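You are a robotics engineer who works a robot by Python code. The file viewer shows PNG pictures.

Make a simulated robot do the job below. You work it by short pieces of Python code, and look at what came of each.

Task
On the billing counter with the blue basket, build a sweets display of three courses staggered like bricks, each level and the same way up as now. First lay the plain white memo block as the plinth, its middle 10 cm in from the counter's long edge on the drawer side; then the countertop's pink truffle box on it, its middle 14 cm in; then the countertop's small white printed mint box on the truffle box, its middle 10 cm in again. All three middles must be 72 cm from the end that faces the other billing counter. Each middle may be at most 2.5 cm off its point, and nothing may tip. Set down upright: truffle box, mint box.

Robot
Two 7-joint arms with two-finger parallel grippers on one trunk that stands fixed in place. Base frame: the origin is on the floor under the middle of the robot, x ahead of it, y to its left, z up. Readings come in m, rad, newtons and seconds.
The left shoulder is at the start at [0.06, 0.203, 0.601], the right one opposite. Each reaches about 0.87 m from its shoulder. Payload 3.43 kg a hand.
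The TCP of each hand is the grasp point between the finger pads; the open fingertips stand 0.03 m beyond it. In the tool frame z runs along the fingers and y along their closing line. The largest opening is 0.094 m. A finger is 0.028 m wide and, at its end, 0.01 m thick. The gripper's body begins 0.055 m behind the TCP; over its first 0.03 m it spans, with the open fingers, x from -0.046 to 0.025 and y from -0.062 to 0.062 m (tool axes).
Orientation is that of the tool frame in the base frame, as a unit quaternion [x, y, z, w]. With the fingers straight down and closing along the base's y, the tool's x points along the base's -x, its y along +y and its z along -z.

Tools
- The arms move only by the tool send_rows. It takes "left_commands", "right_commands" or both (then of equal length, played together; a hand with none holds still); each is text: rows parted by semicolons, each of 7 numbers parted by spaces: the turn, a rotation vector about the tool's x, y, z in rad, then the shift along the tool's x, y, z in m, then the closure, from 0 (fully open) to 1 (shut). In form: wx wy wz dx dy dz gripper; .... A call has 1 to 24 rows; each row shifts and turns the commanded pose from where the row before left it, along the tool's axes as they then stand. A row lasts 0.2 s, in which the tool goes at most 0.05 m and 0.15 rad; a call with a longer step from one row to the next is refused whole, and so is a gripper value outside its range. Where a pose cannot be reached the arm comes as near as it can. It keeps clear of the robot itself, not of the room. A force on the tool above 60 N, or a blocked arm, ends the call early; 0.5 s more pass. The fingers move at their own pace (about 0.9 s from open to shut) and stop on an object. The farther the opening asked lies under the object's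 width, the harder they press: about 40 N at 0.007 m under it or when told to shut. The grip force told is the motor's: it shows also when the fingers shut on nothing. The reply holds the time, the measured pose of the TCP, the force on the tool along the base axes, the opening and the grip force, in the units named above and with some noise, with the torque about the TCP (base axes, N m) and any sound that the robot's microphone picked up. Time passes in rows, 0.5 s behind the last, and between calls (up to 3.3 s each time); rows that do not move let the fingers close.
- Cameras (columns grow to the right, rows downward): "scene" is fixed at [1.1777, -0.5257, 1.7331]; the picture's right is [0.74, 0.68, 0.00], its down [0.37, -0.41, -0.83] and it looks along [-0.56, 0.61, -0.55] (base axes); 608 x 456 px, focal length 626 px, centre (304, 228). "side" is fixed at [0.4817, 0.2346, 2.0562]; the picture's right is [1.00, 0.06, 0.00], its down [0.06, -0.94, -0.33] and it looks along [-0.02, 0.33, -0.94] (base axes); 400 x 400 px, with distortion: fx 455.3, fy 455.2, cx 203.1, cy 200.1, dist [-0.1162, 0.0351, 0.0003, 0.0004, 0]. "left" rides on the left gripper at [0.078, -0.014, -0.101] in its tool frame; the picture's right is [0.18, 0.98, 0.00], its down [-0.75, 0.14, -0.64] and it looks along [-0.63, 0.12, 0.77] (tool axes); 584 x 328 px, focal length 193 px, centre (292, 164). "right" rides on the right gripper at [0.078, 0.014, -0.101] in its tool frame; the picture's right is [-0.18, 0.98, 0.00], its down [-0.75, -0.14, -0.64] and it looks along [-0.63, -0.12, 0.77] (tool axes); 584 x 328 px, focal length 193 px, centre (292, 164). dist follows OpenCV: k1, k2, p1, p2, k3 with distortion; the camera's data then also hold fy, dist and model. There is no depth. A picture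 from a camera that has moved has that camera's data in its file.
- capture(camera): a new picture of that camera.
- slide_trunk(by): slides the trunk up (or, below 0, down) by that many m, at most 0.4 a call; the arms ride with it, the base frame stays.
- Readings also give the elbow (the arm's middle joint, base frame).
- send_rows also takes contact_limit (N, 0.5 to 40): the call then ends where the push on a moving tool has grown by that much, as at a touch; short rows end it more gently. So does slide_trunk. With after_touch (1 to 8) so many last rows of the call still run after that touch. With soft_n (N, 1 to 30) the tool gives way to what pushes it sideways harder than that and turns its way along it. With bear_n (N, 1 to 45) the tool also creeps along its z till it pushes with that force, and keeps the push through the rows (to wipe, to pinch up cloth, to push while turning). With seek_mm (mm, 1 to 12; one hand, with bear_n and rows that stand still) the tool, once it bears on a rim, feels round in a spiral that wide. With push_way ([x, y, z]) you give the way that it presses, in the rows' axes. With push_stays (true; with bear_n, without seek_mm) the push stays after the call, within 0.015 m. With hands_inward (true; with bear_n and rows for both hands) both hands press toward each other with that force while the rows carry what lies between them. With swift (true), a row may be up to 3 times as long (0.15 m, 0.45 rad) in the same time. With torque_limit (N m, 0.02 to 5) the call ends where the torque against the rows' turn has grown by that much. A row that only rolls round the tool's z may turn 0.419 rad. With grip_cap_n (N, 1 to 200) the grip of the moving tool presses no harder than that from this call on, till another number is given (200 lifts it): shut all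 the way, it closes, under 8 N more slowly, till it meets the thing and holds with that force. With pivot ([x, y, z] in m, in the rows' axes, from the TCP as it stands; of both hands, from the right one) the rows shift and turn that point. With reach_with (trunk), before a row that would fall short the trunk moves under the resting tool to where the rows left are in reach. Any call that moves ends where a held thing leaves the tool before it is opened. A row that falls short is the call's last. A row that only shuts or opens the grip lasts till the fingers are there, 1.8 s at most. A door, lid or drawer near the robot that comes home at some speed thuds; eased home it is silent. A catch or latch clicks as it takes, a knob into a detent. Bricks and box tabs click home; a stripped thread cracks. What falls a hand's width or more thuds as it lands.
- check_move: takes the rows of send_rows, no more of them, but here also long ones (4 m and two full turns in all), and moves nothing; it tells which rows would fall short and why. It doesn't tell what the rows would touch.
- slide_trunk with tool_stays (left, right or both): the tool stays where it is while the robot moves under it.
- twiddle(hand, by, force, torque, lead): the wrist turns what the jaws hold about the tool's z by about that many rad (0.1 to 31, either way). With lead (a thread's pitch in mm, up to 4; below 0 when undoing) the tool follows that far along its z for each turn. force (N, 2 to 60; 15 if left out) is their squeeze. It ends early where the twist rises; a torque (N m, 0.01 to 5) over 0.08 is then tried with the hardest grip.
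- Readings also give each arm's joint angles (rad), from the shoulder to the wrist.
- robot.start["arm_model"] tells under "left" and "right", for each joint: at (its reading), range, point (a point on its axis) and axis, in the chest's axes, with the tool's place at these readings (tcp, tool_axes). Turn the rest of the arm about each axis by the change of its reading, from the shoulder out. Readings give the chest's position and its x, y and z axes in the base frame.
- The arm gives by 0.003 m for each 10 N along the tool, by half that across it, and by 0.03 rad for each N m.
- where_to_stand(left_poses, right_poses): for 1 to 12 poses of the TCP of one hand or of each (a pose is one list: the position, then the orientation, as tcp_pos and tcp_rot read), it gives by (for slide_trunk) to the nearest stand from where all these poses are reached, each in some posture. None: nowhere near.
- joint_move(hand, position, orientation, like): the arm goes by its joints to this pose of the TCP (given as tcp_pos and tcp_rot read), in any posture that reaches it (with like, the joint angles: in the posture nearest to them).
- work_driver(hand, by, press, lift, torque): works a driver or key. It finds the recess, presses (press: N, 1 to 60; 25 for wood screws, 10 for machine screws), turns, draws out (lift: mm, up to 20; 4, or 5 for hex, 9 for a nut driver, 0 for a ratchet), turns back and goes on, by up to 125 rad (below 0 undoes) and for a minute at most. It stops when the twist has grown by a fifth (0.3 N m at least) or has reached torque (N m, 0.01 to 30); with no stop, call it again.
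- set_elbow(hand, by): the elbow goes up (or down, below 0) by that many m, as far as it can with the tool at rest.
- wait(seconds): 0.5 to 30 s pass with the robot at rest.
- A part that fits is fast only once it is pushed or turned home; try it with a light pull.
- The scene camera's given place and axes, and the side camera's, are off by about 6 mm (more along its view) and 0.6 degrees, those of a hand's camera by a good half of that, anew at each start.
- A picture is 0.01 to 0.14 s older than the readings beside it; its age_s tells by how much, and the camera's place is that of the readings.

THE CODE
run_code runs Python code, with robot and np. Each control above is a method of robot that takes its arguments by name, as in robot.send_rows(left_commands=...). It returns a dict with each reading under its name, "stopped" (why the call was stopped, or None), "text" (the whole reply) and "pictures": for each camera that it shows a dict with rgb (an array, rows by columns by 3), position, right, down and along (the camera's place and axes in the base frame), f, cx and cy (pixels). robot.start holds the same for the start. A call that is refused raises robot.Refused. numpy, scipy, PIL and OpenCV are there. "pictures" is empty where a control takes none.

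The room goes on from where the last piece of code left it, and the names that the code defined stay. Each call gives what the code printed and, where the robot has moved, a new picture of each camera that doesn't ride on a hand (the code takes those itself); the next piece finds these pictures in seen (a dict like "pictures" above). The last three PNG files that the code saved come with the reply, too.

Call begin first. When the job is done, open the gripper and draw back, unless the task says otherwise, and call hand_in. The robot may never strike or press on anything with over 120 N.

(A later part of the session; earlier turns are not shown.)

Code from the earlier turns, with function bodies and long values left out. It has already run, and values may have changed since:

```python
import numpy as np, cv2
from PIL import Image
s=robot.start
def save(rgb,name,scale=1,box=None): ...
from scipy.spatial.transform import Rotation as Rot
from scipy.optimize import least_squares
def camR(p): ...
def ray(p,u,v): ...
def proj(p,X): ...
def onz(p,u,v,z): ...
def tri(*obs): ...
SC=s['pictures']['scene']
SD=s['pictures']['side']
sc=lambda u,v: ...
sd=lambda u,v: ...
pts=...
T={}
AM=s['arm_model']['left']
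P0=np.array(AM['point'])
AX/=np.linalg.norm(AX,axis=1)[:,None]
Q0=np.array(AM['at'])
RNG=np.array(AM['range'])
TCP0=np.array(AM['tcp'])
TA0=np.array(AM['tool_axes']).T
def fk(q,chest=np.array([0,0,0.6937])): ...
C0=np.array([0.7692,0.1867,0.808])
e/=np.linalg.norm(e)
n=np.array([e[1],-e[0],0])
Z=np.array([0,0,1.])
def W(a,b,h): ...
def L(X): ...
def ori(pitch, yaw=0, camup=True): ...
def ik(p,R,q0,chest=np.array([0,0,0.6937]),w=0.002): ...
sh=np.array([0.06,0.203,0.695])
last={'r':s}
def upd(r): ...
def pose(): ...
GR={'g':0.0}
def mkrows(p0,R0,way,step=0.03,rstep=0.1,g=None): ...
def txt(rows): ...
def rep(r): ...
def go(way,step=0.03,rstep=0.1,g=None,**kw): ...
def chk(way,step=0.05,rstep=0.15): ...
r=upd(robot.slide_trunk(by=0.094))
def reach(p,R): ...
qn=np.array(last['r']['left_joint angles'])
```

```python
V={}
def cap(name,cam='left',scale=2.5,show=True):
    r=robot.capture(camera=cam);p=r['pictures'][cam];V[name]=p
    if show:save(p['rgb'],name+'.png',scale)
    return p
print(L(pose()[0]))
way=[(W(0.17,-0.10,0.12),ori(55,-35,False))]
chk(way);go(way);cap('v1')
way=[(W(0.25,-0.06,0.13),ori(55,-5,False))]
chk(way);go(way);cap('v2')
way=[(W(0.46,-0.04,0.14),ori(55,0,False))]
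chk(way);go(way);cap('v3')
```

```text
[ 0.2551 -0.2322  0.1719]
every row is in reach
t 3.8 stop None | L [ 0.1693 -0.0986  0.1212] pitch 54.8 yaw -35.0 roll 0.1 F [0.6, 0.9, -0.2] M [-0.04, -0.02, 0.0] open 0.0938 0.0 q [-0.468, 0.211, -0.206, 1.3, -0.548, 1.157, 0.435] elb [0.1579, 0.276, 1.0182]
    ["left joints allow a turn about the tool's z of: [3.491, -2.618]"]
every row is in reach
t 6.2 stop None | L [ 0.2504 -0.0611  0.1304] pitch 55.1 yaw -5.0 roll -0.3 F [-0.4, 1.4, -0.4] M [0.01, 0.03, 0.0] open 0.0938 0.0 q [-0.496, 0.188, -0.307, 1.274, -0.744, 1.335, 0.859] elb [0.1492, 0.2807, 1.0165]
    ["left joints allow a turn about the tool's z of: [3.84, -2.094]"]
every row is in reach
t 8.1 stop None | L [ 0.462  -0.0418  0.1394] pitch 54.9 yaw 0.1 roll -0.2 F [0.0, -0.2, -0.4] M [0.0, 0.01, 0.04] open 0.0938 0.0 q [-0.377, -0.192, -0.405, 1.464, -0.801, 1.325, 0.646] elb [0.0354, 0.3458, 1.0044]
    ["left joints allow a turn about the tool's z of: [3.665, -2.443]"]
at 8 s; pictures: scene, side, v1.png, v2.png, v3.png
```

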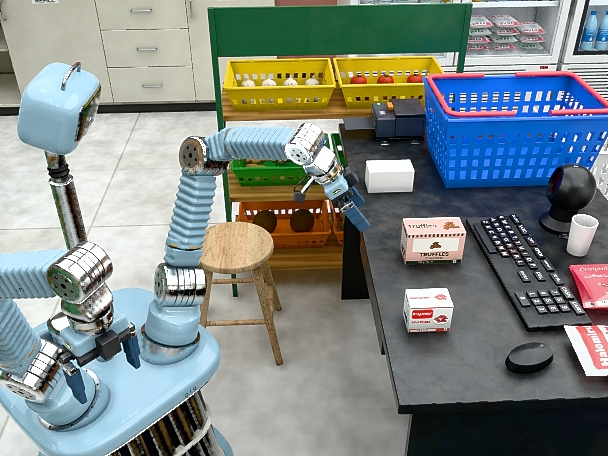

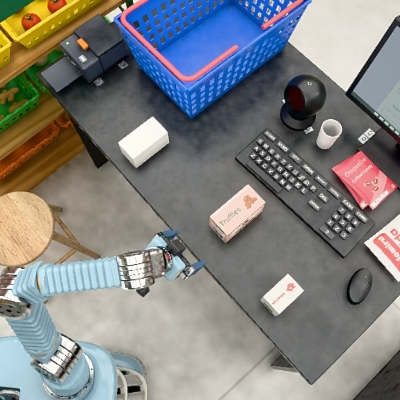

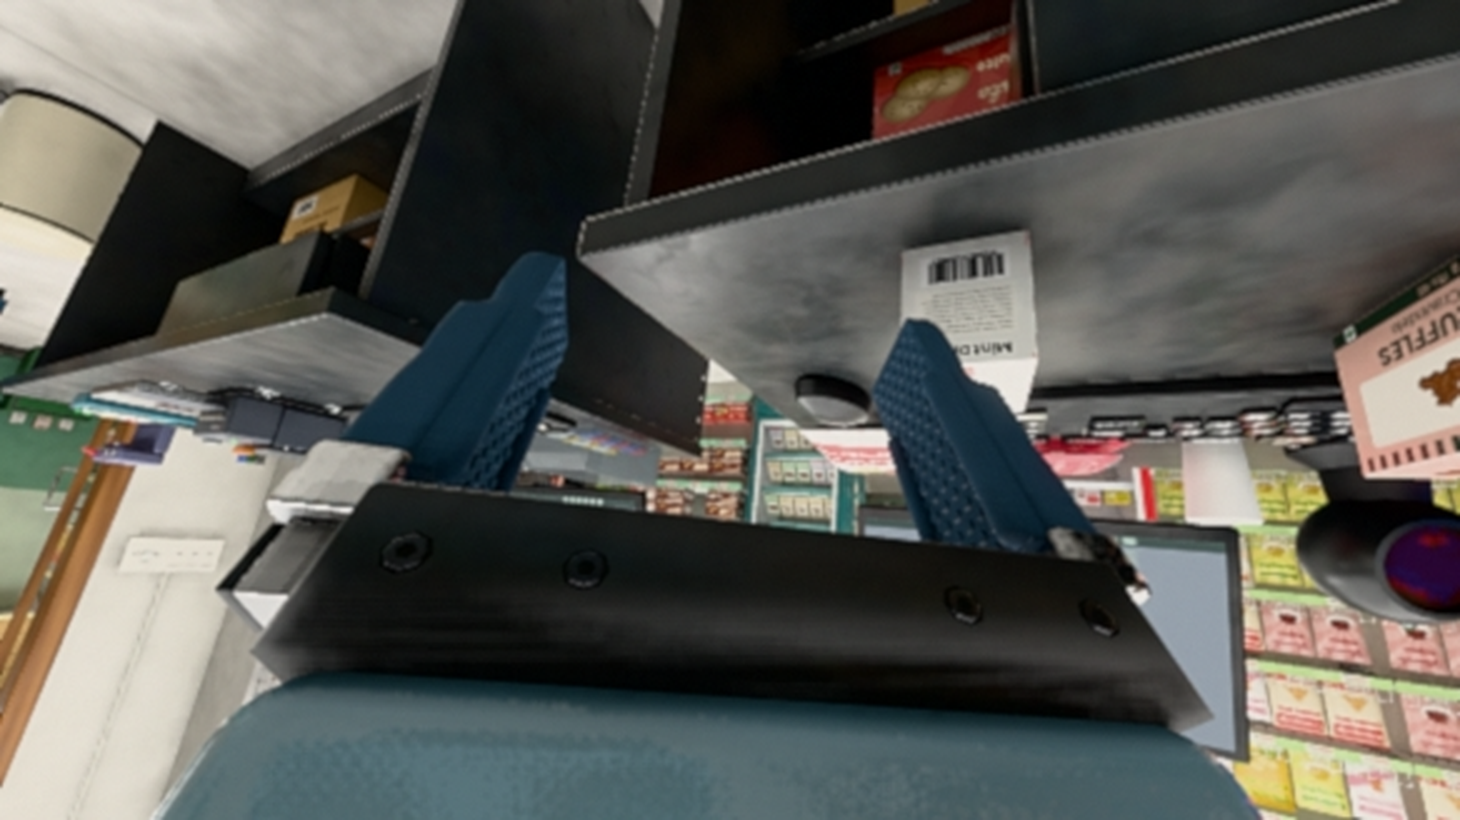

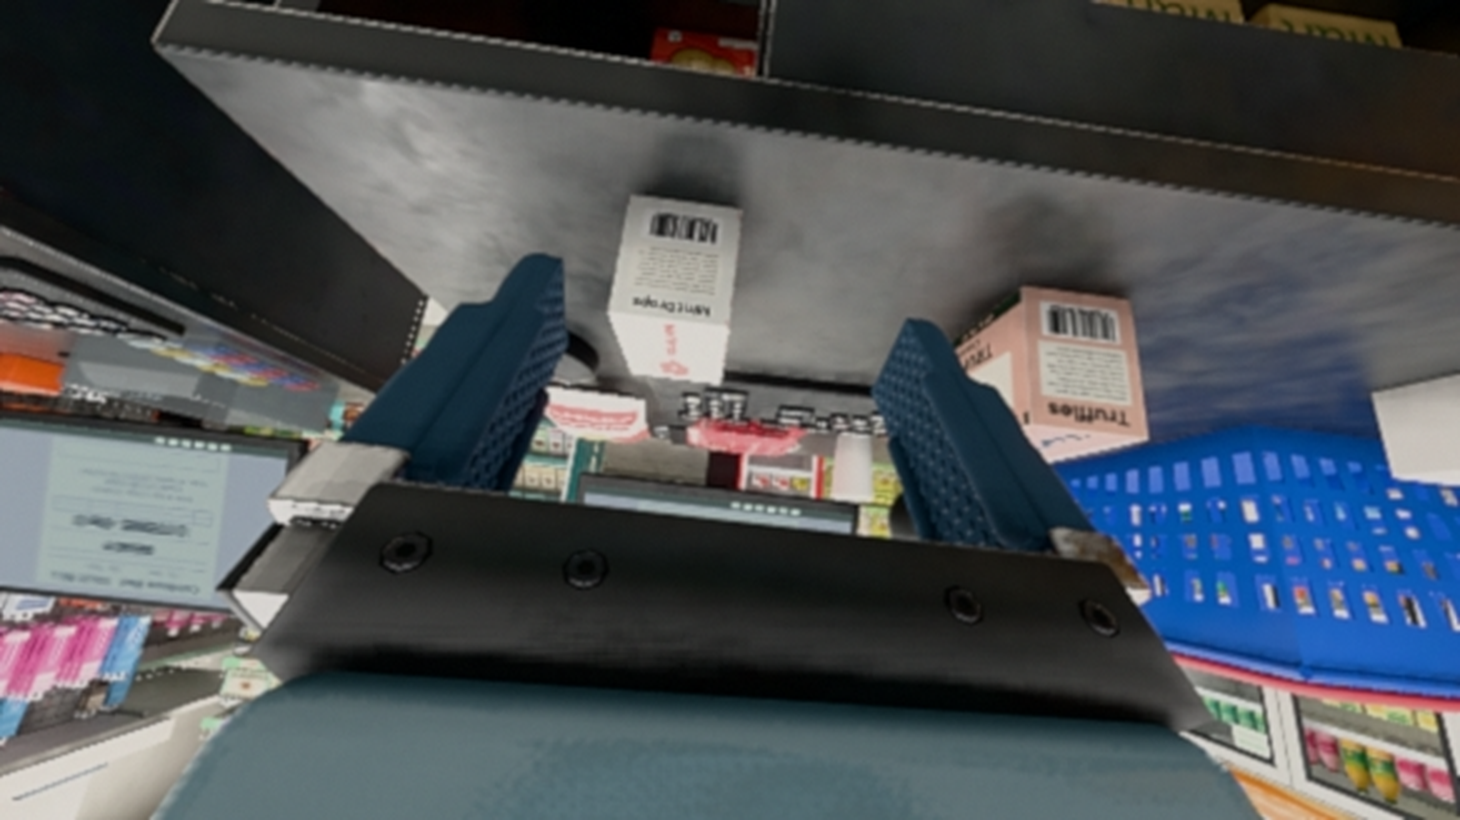

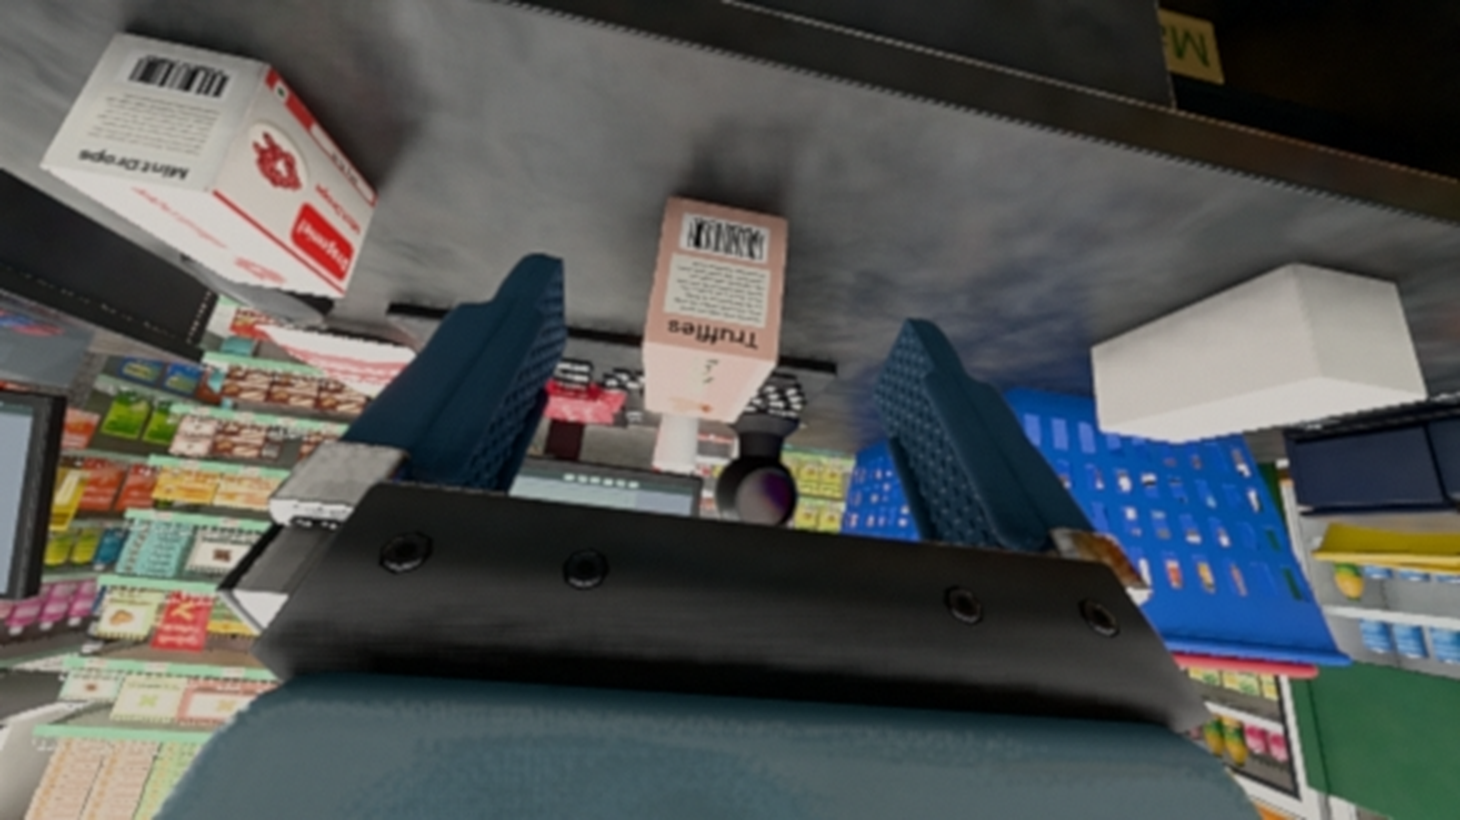

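```python
way=[(W(0.66,-0.04,0.13),ori(55,0,False))]
chk(way);go(way);cap('v4')
way=[(W(0.806,-0.03,0.11),ori(48,0,False))]
chk(way);go(way);cap('v5')
```

```text
every row is in reach
t 10.6 stop None | L [ 0.6585 -0.0406  0.1299] pitch 55.0 yaw -0.0 roll 0.3 F [0.5, -0.3, 0.9] M [0.0, 0.0, 0.0] open 0.0938 0.0 q [-0.384, -0.447, -0.668, 1.41, -0.808, 1.321, 0.244] elb [-0.046, 0.373, 0.9748]
    ["left joints allow a turn about the tool's z of: [3.491, -3.142]"]
every row is in reach
t 12.1 stop None | L [ 0.8068 -0.0287  0.1125] pitch 48.3 yaw -0.4 roll 0.2 F [-0.3, -1.2, 0.3] M [0.02, -0.02, 0.02] open 0.0938 0.0 q [-0.504, -0.607, -0.925, 1.225, -0.833, 1.236, -0.082] elb [-0.0823, 0.4056, 0.9328]
    ["left joints allow a turn about the tool's z of: [2.967, -3.665]"]
at 12 s; pictures: scene, side, v4.png, v5.png
```

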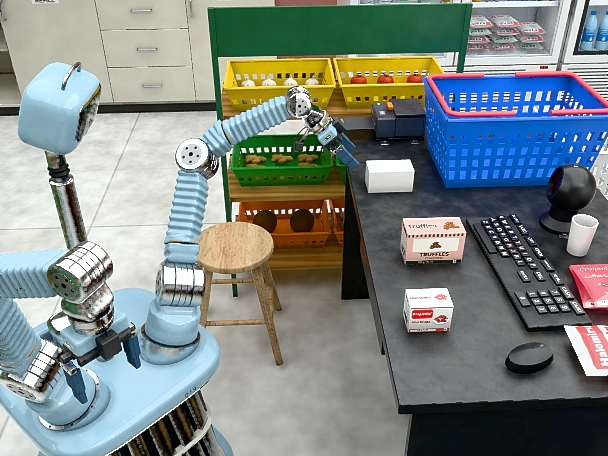

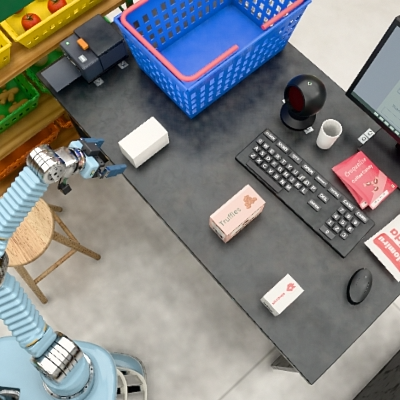

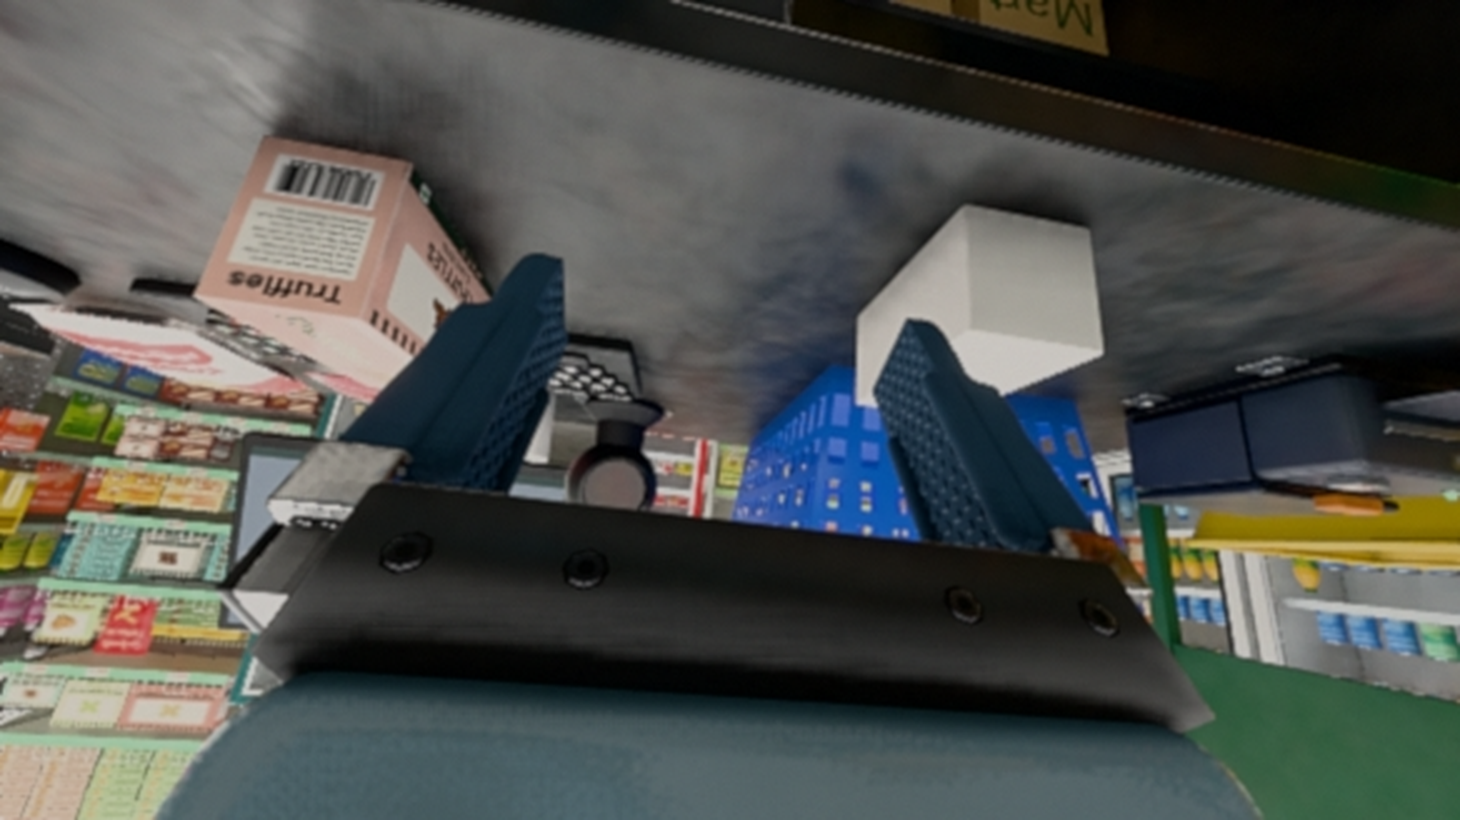

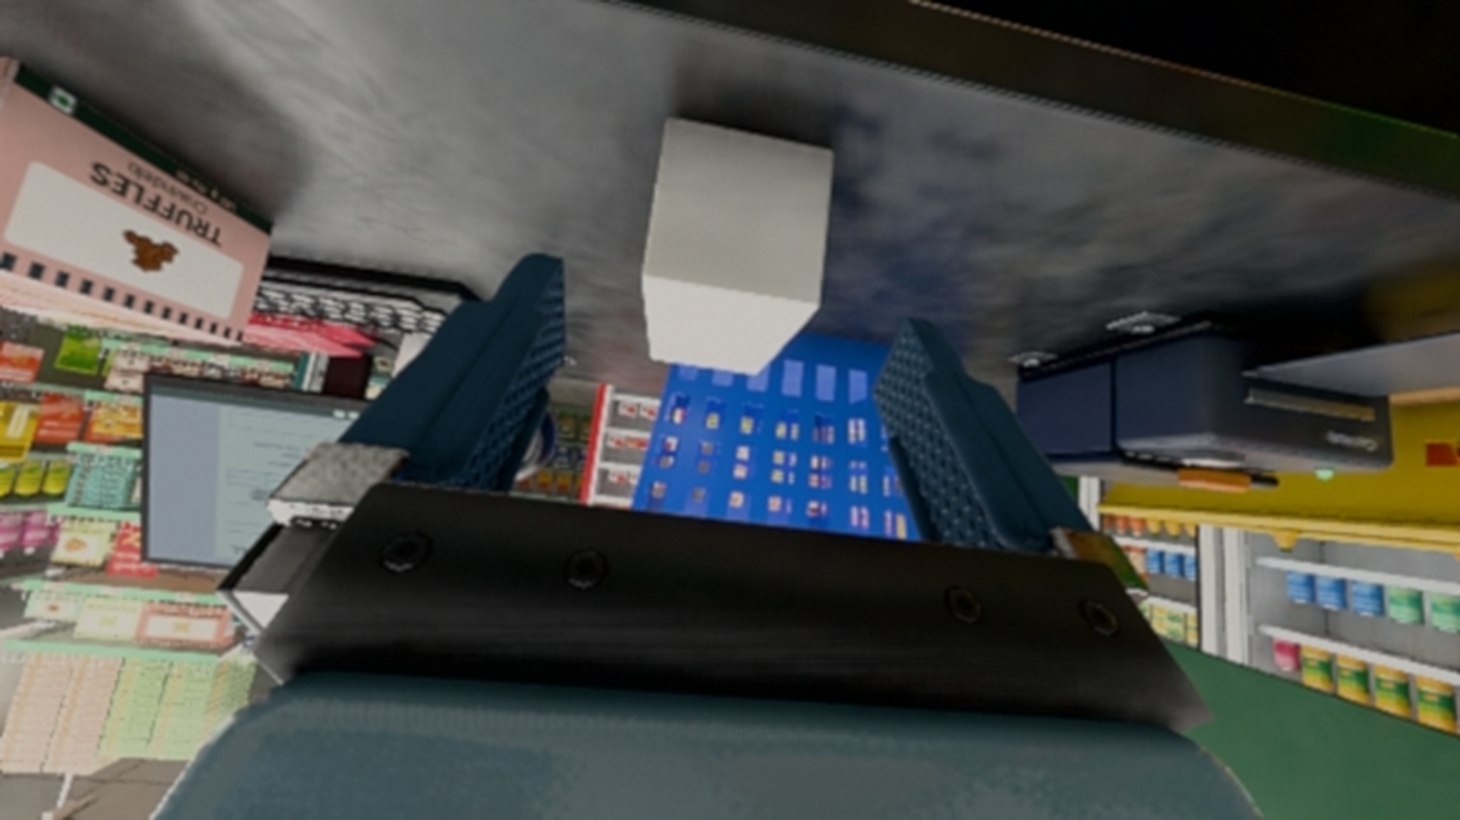

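```python
V['SC']=SC;V['SD']=SD
OB=[]
def add(v,obj,lst,scale=2.5,off=(0,0)):
    for c,(u,w) in lst: OB.append((v,obj,c,np.array([off[0]+u/scale,off[1]+w/scale])))
add('v1','corner',[(None,(579,257))]);add('v2','corner',[(None,(152,42))])
add('v1','mint',[((-1,-1,0),(902,251)),((1,-1,0),(1029,230)),((1,-1,1),(1038,357)),((1,1,1),(1026,410))])
add('v2','mint',[((-1,-1,0),(631,195)),((1,-1,0),(742,210)),((-1,-1,1),(608,311)),((1,-1,1),(730,326)),((-1,1,1),(632,375)),((1,1,1),(722,383))])
add('v2','truf',[((-1,-1,0),(1022,286)),((1,-1,0),(1129,299)),((1,-1,1),(1148,440))])
add('v2','memo',[((-1,1,0),(1371,394)),((-1,1,1),(1393,477))])
add('v3','mint',[((-1,-1,0),(119,33)),((1,-1,0),(268,63)),((-1,-1,1),(42,165)),((1,-1,1),(213,190)),((1,1,0),(377,195)),((1,1,1),(343,297))])
add('v3','truf',[((-1,-1,0),(668,197)),((1,-1,0),(787,219)),((-1,-1,1),(643,342)),((1,-1,1),(777,361)),((-1,1,1),(645,409)),((1,1,1),(733,423))])
add('v3','memo',[((-1,-1,0),(1295,263)),((1,-1,0),(1396,283)),((1,-1,1),(1426,397)),((-1,-1,1),(1321,378)),((-1,1,0),(1091,347)),((-1,1,1),(1099,430))])
add('v4','truf',[((-1,-1,0),(265,136)),((1,-1,0),(412,163)),((-1,-1,1),(195,296)),((1,-1,1),(364,319))])
add('v4','memo',[((-1,-1,0),(964,205)),((1,-1,0),(1088,227)),((1,-1,1),(1103,353)),((-1,-1,1),(972,329)),((-1,1,0),(857,316)),((-1,1,1),(857,404))])
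add('v5','memo',[((-1,-1,0),(668,118)),((1,-1,0),(833,150)),((-1,-1,1),(643,272)),((1,-1,1),(819,304)),((-1,1,1),(651,358)),((1,1,1),(757,375))])
add('v5','truf',[((1,-1,0),(19,62)),((1,1,0),(272,225)),((1,1,1),(243,341))])
for v,l in dict(v1=[(1460,50)],v2=[(1460,226)],v3=[(500,0),(1460,222)],v4=[(425,0),(1460,228)],v5=[(600,0),(1460,200)]).items(): add(v,'edge',[(None,x) for x in l])
mp={'top near-left':(-1,-1,1),'top near-right':(-1,1,1),'top far-right':(1,1,1),'top far-left':(1,-1,1),'bot near-left':(-1,-1,0),'bot near-right':(-1,1,0)}
for k,(a,b) in pts.items():
    o=k[:4]
    if o in('memo','truf','mint'):c=mp[k[5:]]
    elif k=='corner near':o,c='corner',None
    elif k=='corner far':o,c='far',None
    else:continue
    OB.append(('SC',o,c,np.array(a[1:])));OB.append(('SD',o,c,np.array(b[1:])))
add('SC','end',[(None,(1112,1143))],4,(330,110));add('SD','end',[(None,(1200,884))],3)
def corr(p,d):
    q=dict(p);R=camR(p);R2=Rot.from_rotvec(d[3:6]).as_matrix()@R
    q['position']=np.array(p['position'])+R.T@d[:3];q['right'],q['down'],q['along']=R2;return q
def frame(x):
    ee=np.array([np.cos(x[3]),np.sin(x[3]),0]);return x[:3],ee,np.array([ee[1],-ee[0],0])
def boxpt(fr,b,c,z0=0):
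    C,ee,nn=fr;cs,sn=np.cos(b[2]),np.sin(b[2])
    u=ee*cs-nn*sn;w=nn*cs+ee*sn   # yaw from n toward +e
    return C+b[0]*ee+b[1]*nn+c[0]*b[3]/2*u+c[1]*b[4]/2*w+Z*(z0+c[2]*b[5])
IDX={'memo':5,'truf':11,'mint':17};HV=['v1','v2','v3','v4','v5']
def cams(x):
    D={'SC':corr(SC,x[23:29]),'SD':corr(SD,x[29:35])}
    for i,v in enumerate(HV):D[v]=corr(V[v],x[35:41]+x[41+6*i:47+6*i])
    return D
def res(x,verbose=False):
    fr=frame(x);D=cams(x);out=[]
    for v,o,c,uv in OB:
        if o in('edge','end'):
            oo,d=ray(D[v],*uv);dirn=fr[1] if o=='edge' else fr[2]
            m=np.cross(dirn,fr[0]-oo);m/=np.linalg.norm(m);r=np.array([m@d*D[v]['f']])
        else:
            X=fr[0] if o=='corner' else fr[0]+x[4]*fr[1] if o=='far' else boxpt(fr,x[IDX[o]:IDX[o]+6],c)
            r=proj(D[v],X)[0]-uv
        if verbose and np.abs(r).max()>1.2:print(v,o,c,r)
        out+=list(r/0.6)
    sg=np.r_[[.006]*3,[.01]*3,[.006]*3,[.01]*3,[.002]*3,[.005]*3,np.tile([.0005]*3+[.002]*3,len(HV))]
    return np.r_[out,x[23:]/sg]
x0=np.r_[C0,np.arctan2(e[1],e[0]),1.266,.806,.1,0,.066,.13,.072,.462,.152,0,.066,.142,.092,.22,.092,0,.059,.093,.068,np.zeros(18+6*len(HV))]
sol=least_squares(res,x0,loss='soft_l1',x_scale=0.01);X=sol.x;res(X,True)
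cov=np.linalg.inv(sol.jac.T@sol.jac);sg=np.sqrt(np.diag(cov))
print('counter',X[:5],np.degrees(X[3]),sg[:5])
for o,i in IDX.items():print(o,X[i:i+6],sg[i:i+6])
print(X[23:41].reshape(3,6), np.sqrt(np.mean(sol.fun**2)))
```

```text
v5 memo (-1, -1, 1) [0.2218 1.5928]
v5 truf (1, 1, 1) [-0.5595  1.7531]
SD corner None [-0.8686  1.5349]
SC far None [-1.3299 -0.3564]
SD far None [-0.439   2.0036]
SC truf (-1, -1, 1) [2.1561 0.1421]
SD truf (-1, -1, 1) [1.7621 0.0153]
SC mint (-1, -1, 1) [ 3.9402 -0.0816]
counter [0.7605 0.1772 0.8032 2.3535 1.2614] 134.84618284007072 [0.0029 0.0024 0.0023 0.0022 0.0053]
memo [ 0.8101  0.1075 -0.0033  0.069   0.1296  0.0683] [0.0019 0.0008 0.0045 0.0005 0.0008 0.0005]
truf [ 0.4626  0.1585 -0.0069  0.0692  0.1399  0.0887] [0.0015 0.0008 0.0052 0.0006 0.0011 0.0005]
mint [0.2202 0.0973 0.0031 0.0597 0.0888 0.0685] [0.0011 0.0007 0.0063 0.0005 0.0009 0.0005]
[[ 0.0035  0.0005  0.0142  0.0017  0.0072 -0.0123]
 [ 0.0019 -0.0004  0.0026  0.0052  0.0054 -0.0022]
 [-0.0015  0.0008  0.0042  0.0011 -0.0022 -0.0035]] 0.9676875739527016
at 12 s; pictures: none, as the robot has not moved
```

```python
C0,e,n=frame(X);C0=C0.copy()
BX={o:X[i:i+6].copy() for o,i in IDX.items()}
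HC=X[35:41].copy();SCc=X[23:29].copy();SDc=X[29:35].copy()
def fix(p,R,tol=0.0008,**kw):
    pp,RR=pose()
    if np.linalg.norm(pp-p)>tol or Rot.from_matrix(RR.T@R).magnitude()>0.004: go([(p,R)],**kw)
Rm=ori(45,0,False)
way=[(W(.810,.045,.11),Rm)];chk(way);go(way,step=.02)
cap('m0')
go([(W(.810,.104,.055),Rm)],step=.005,contact_limit=5)
r=upd(robot.wait(seconds=1));rep(r)
cap('m1')
```

```text
every row is in reach
t 13.6 stop None | L [0.8103 0.0453 0.1101] pitch 45.0 yaw 0.4 roll -0.2 F [0.2, 0.3, 0.0] M [0.01, -0.01, 0.01] open 0.0938 0.0 q [-0.756, -0.565, -1.155, 1.08, -0.846, 1.157, -0.094] elb [-0.043, 0.437, 0.9244]
    ["left joints allow a turn about the tool's z of: [2.967, -3.491]"]
t 15.3 stop stopped in row 6 (left hand): the force on the tool changed by as much as was asked; the commanded pose now lies on the row's line, as far along as the tool got | L [0.8086 0.0585 0.0979] pitch 44.9 yaw 0.5 roll -0.4 F [-0.3, -0.1, 1.9] M [-0.01, -0.03, 0.01] open 0.0938 0.0 q [-0.819, -0.571, -1.216, 1.072, -0.857, 1.131, -0.089] elb [-0.0354, 0.4482, 0.9178]
    ["left joints allow a turn about the tool's z of: [2.967, -3.491]", "stopped in row 6 (left hand): the force on the tool changed by as much as was asked; the commanded pose now lies on the row's line, as far along as the tool got"]
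t 16.3 stop None | L [0.8086 0.0584 0.098 ] pitch 44.8 yaw 0.6 roll -0.3 F [-0.3, 1.0, 1.2] M [-0.03, -0.06, 0.03] open 0.0938 0.1 q [-0.817, -0.571, -1.216, 1.073, -0.859, 1.131, -0.089] elb [-0.0354, 0.4482, 0.9178]
at 16 s; pictures: scene, side, m0.png, m1.png
```

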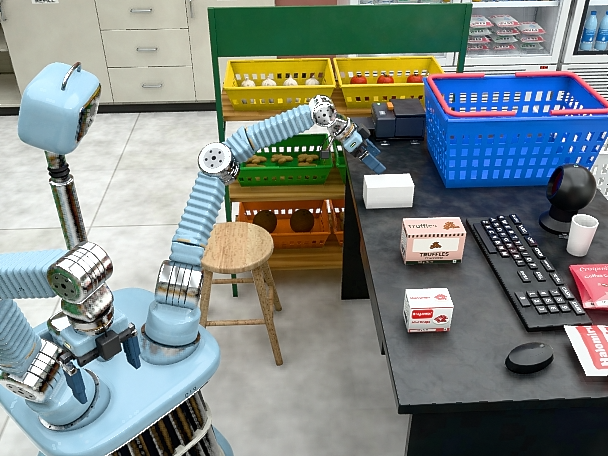

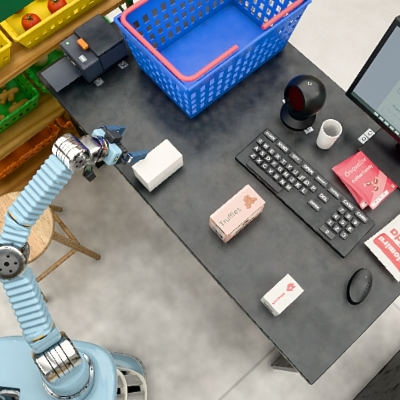

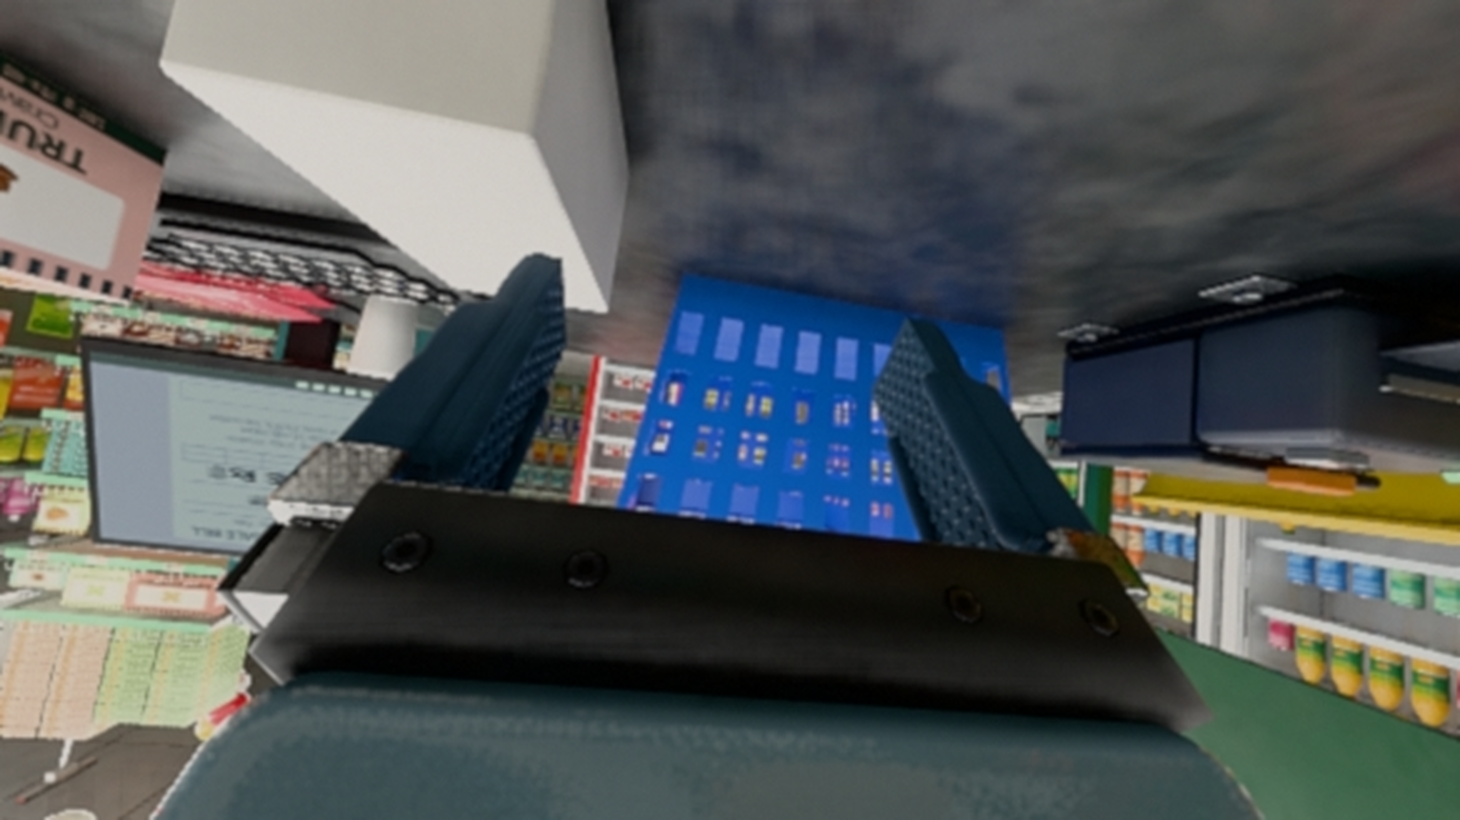

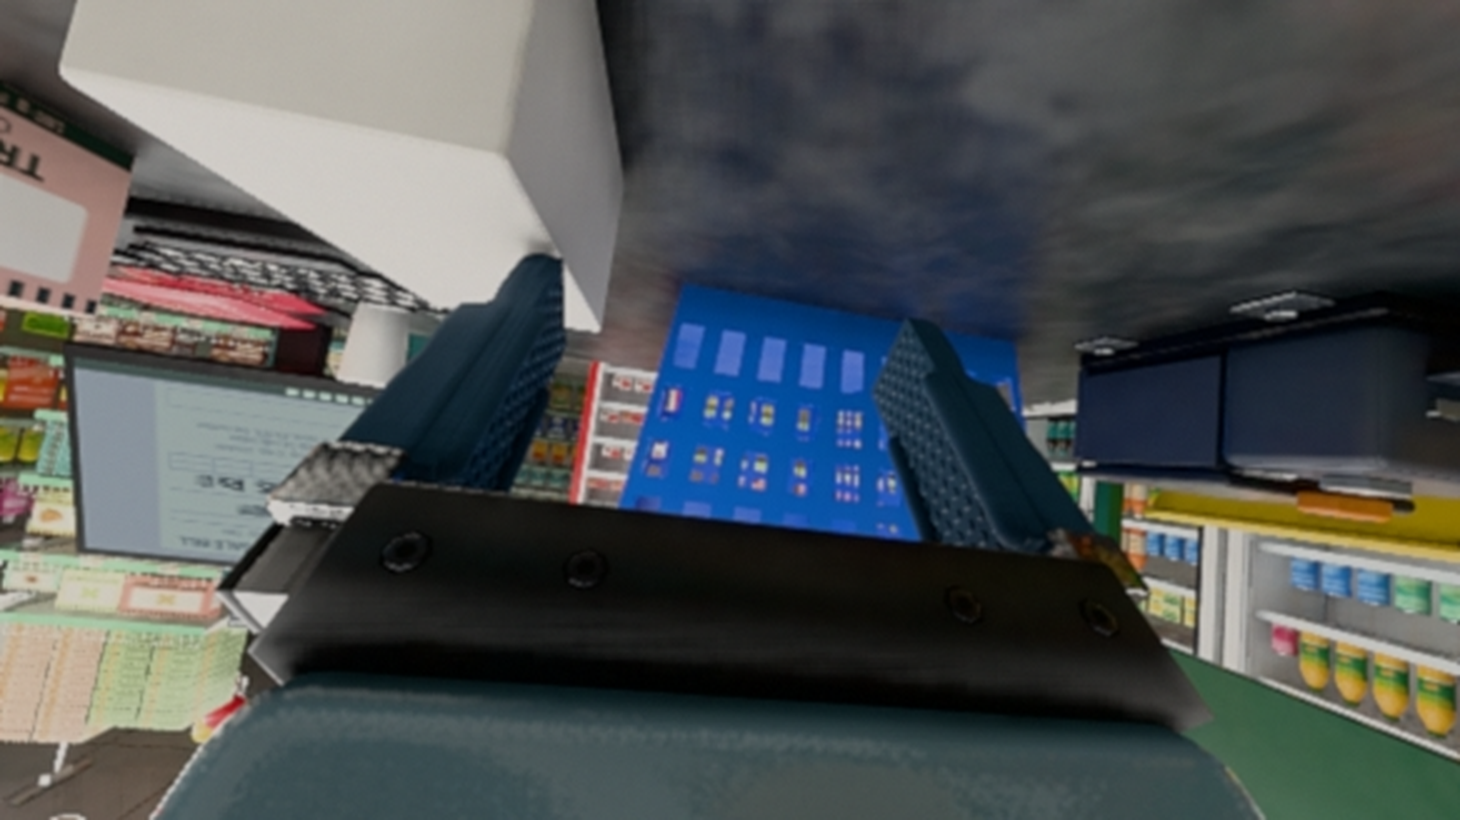

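```python
go([(W(.809,.04,.125),Rm)],step=.01)
go([(W(.74,-.03,.115),ori(48,0,False))],step=.02)
r=upd(robot.wait(seconds=2))
p=cap('m2')
def overlay(p,boxes,name,scale=2.5,crop=None):
    im=Image.fromarray(np.asarray(p['rgb']).astype(np.uint8));off=np.zeros(2)
    if crop:im=im.crop(crop);off=np.array(crop[:2])
    im=np.array(im.resize((int(im.width*scale),int(im.height*scale)),Image.LANCZOS))
    for b,z0 in boxes:
        for c in [(i,j,k) for i in(-1,1) for j in(-1,1) for k in(0,1)]:
            uv=(proj(p,boxpt((C0,e,n),b,c,z0))[0]-off)*scale
            if np.abs(uv).max()<5000:cv2.circle(im,tuple(int(round(x)) for x in uv),3,(0,255,0),-1)
    Image.fromarray(im).save(name)
q=cap('sd2','side',show=False)
overlay(corr(q,SDc),[(b,0) for b in BX.values()],'sd2.png',4,(90,90,340,340))
```

```text
t 17.4 stop None | L [0.8105 0.0412 0.1238] pitch 45.0 yaw -0.7 roll 0.1 F [-0.5, 0.4, 1.0] M [-0.01, 0.0, 0.0] open 0.0938 0.1 q [-0.766, -0.55, -1.15, 1.031, -0.829, 1.197, -0.134] elb [-0.0338, 0.4338, 0.9273]
    ["left joints allow a turn about the tool's z of: [2.967, -3.491]"]
t 19.0 stop None | L [ 0.7404 -0.0314  0.115 ] pitch 47.9 yaw 0.2 roll -0.1 F [-0.5, 0.1, 0.2] M [0.04, 0.0, 0.01] open 0.0938 0.0 q [-0.326, -0.6, -0.733, 1.478, -0.841, 1.154, 0.117] elb [-0.0962, 0.3768, 0.9479]
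    ["left joints allow a turn about the tool's z of: [3.316, -3.491]"]
at 21 s; pictures: scene, side, m2.png, sd2.png
```

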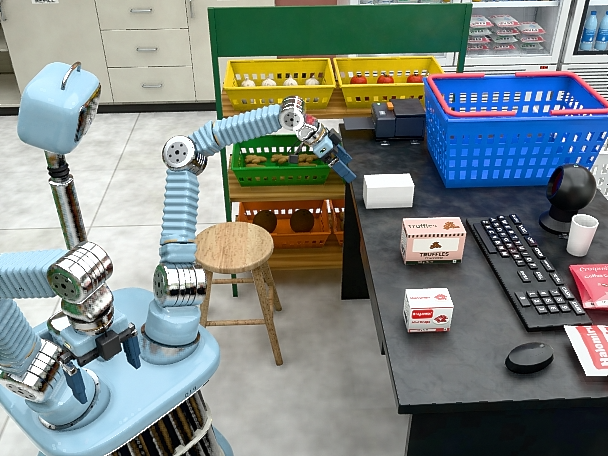

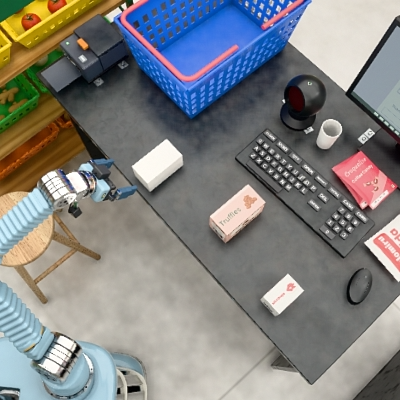

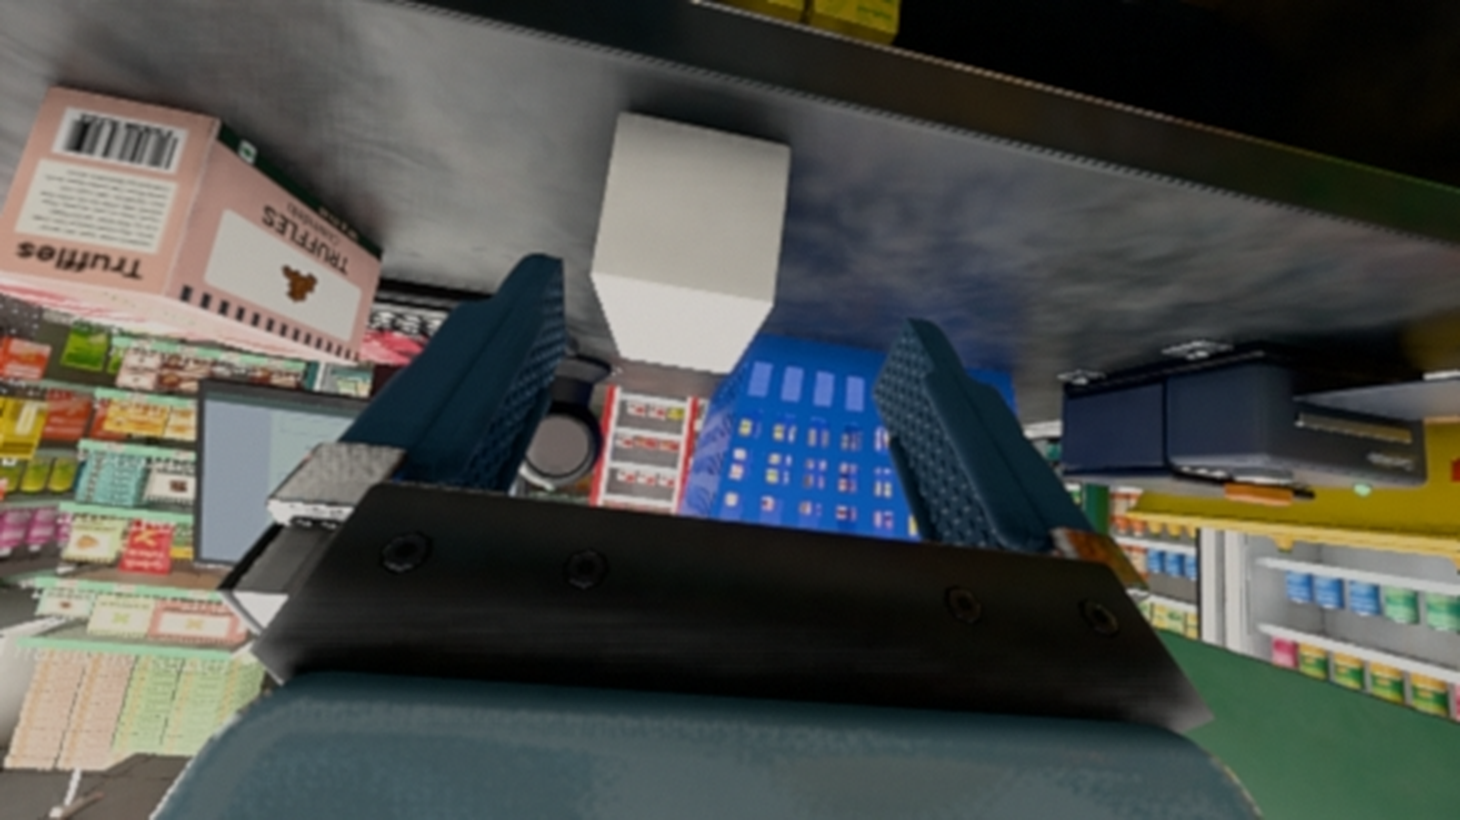

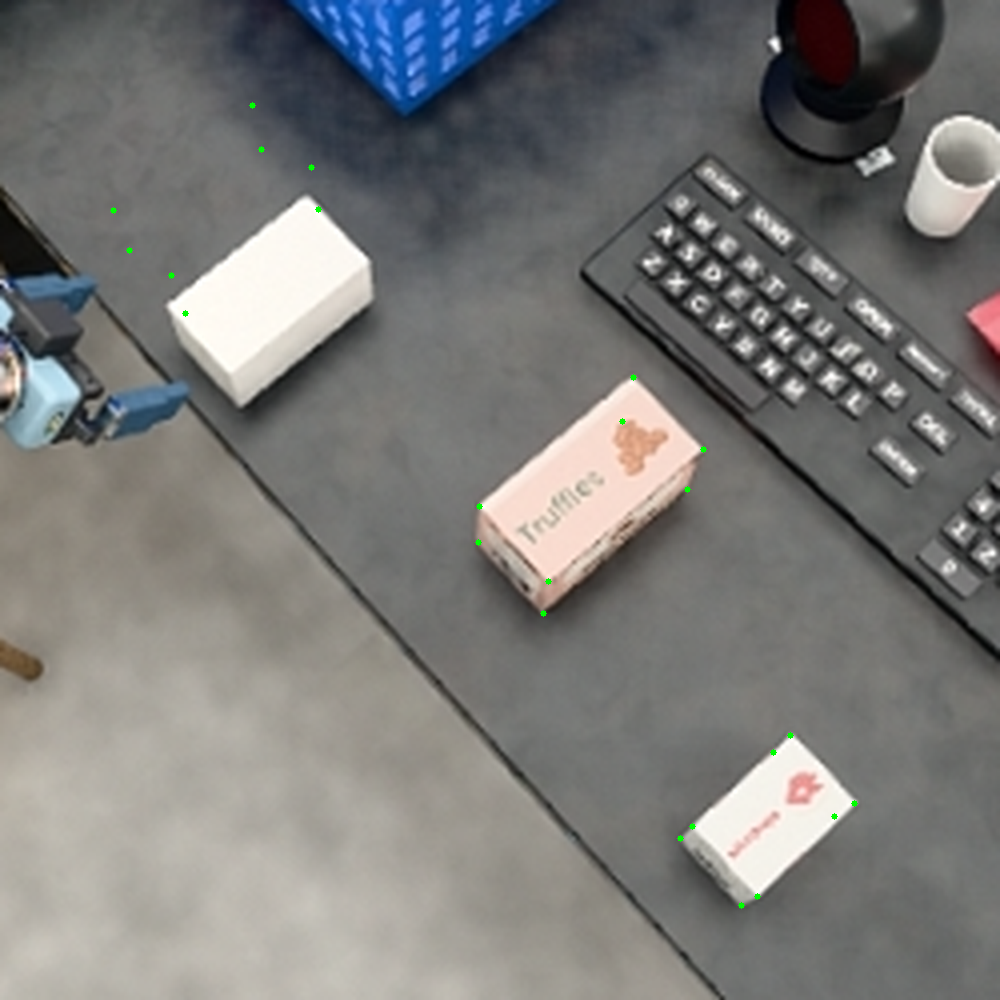

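```python
def fitbox(b0,obs,z0=0,freez=False):
    # obs: list of (cam, corner, (u,v)) in native px
    def f(x):
        b=np.r_[x[:3],b0[3:]];z=z0+(x[3] if freez else 0)
        return np.concatenate([proj(p,boxpt((C0,e,n),b,c,z))[0]-np.array(uv) for p,c,uv in obs]+[[x[3]*1.0]])
    r=least_squares(f,np.r_[b0[:3],0],x_scale=.01,loss='soft_l1')
    print('a %.4f b %.4f yaw %.2f dz %.4f'%(r.x[0],r.x[1],np.degrees(r.x[2]),r.x[3]),'rms',np.sqrt(np.mean(r.fun**2)).round(2),'max',np.abs(r.fun).max().round(2))
    return np.r_[r.x[:3],b0[3:]]
def ho(v,lst,scale=2.5): p=corr(V[v],HC);return [(p,c,(u/scale,w/scale)) for c,(u,w) in lst]
def so(v,d,lst,scale,off): p=corr(V[v],d);return [(p,c,(off[0]+u/scale,off[1]+w/scale)) for c,(u,w) in lst]
o1=ho('m2',[((-1,-1,0),(621,112)),((1,-1,0),(790,146)),((-1,-1,1),(591,273)),((1,-1,1),(773,304)),((-1,1,1),(620,356)),((1,1,1),(728,374))])
o0=ho('m0',[((-1,-1,1),(160,66)),((1,-1,1),(530,134)),((1,1,1),(607,313)),((1,1,0),(629,178))])
o3=ho('m1',[((-1,-1,1),(59,72)),((1,-1,1),(504,154)),((1,1,1),(599,333)),((1,1,0),(624,183))])
o2=so('sd2',SDc,[((1,-1,1),(167,305)),((1,1,1),(307,195)),((-1,1,1),(371,260)),((-1,1,0),(373,298)),((-1,-1,0),(241,408))],4,(90,90))
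b0=BX['memo'].copy();b0[0]=.73
for o in(o0,o3,o1,o2):fitbox(b0,o)
BX['memo']=fitbox(b0,o0+o3+o1+o2)
```

```text
a 0.7244 b 0.0873 yaw 0.85 dz 0.0000 rms 1.04 max 2.61
a 0.7243 b 0.0886 yaw 0.46 dz 0.0000 rms 1.31 max 3.05
a 0.7232 b 0.0886 yaw 0.16 dz 0.0000 rms 0.33 max 0.73
a 0.7248 b 0.0909 yaw 0.51 dz 0.0000 rms 0.18 max 0.37
a 0.7239 b 0.0885 yaw 0.58 dz 0.0000 rms 1.14 max 4.16
at 21 s; pictures: none, as the robot has not moved
```

```python
go([(W(.724,.028,.113),Rm)],step=.015)
p=cap('m3',show=False);overlay(corr(p,HC),[(BX['memo'],0)],'m3.png')
```

```text
t 22.4 stop None | L [0.7229 0.0276 0.1132] pitch 45.1 yaw 0.1 roll 0.0 F [-0.2, 0.3, -0.5] M [0.0, -0.02, -0.02] open 0.0938 0.0 q [-0.492, -0.48, -0.935, 1.37, -0.803, 1.038, 0.106] elb [-0.0534, 0.397, 0.9591]
    ["left joints allow a turn about the tool's z of: [3.316, -3.316]"]
at 22 s; pictures: scene, side, m3.png
```

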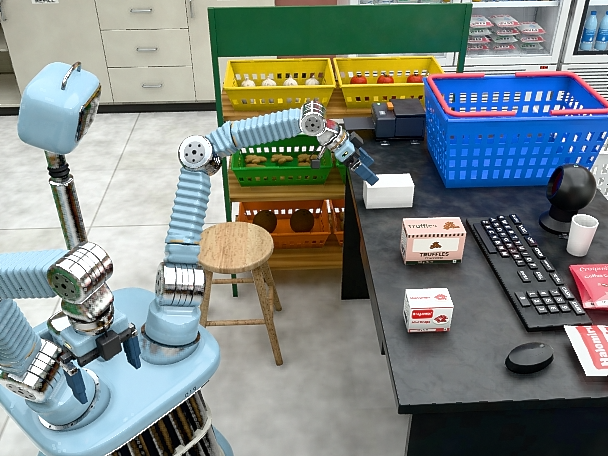

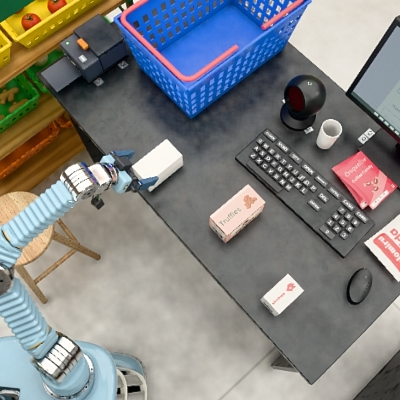

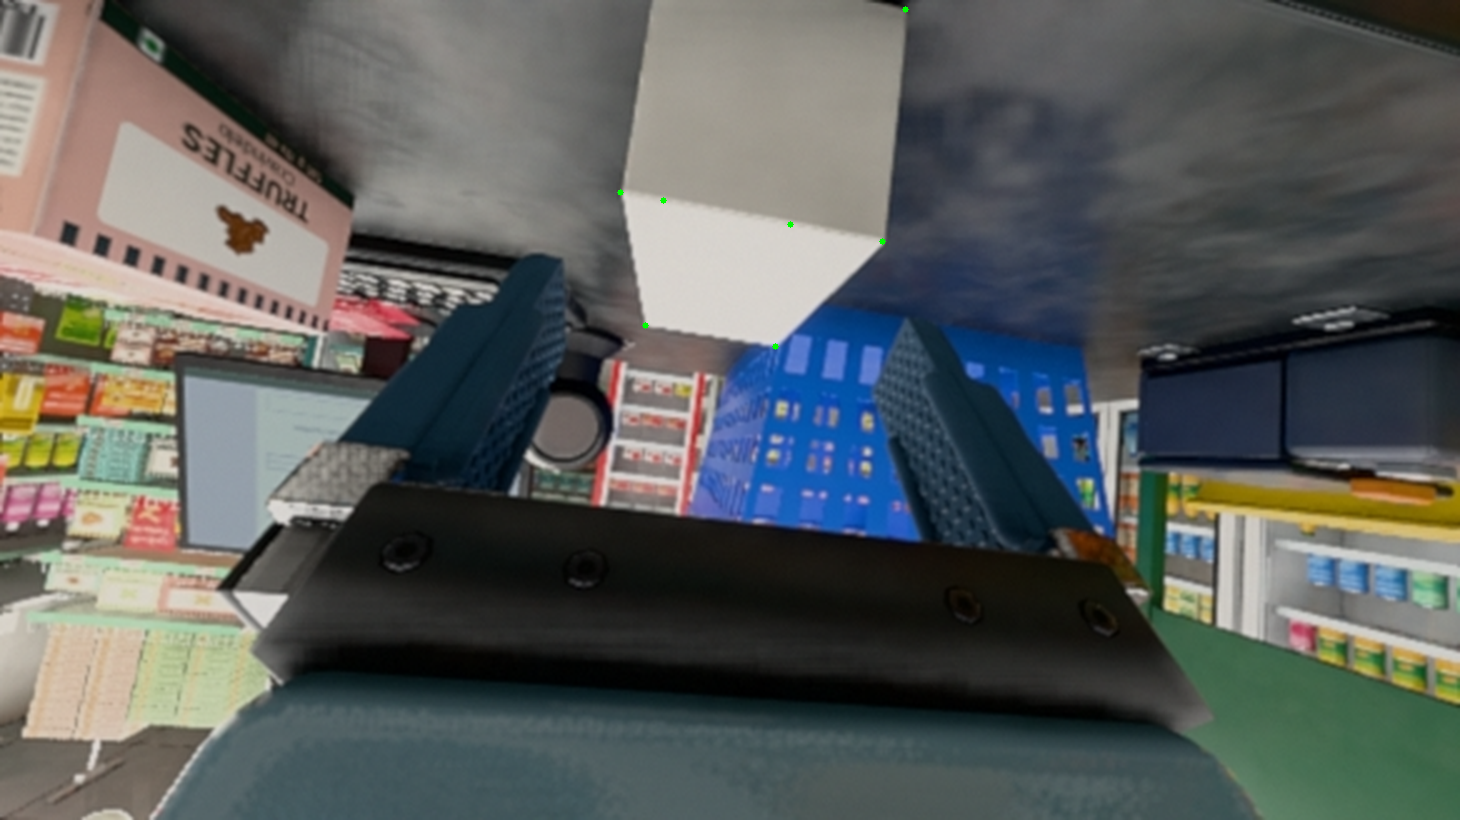

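```python
r=go([(W(.724,.084,.056),Rm)],step=.005,contact_limit=4)
r=upd(robot.wait(seconds=2));rep(r);F0=np.array(r['left_contact_force']);M0=np.array(r['left_ft_torque'])
p=cap('m4',show=False);overlay(corr(p,HC),[(BX['memo'],0)],'m4.png')
```

```text
t 26.2 stop None | L [0.7238 0.085  0.0567] pitch 45.1 yaw 0.1 roll 0.0 F [0.0, -0.6, -1.2] M [-0.01, -0.01, -0.01] open 0.0938 0.1 q [-0.778, -0.454, -1.29, 1.339, -0.815, 0.899, 0.105] elb [-0.0163, 0.4266, 0.9438]
    ["left joints allow a turn about the tool's z of: [3.316, -3.491]"]
t 28.2 stop None | L [0.7237 0.0847 0.0569] pitch 44.9 yaw 0.2 roll 0.0 F [0.2, 0.2, 0.1] M [0.0, 0.02, -0.01] open 0.0938 0.1 q [-0.778, -0.454, -1.288, 1.34, -0.815, 0.897, 0.105] elb [-0.0163, 0.4266, 0.9438]
at 28 s; pictures: scene, side, m4.png
```

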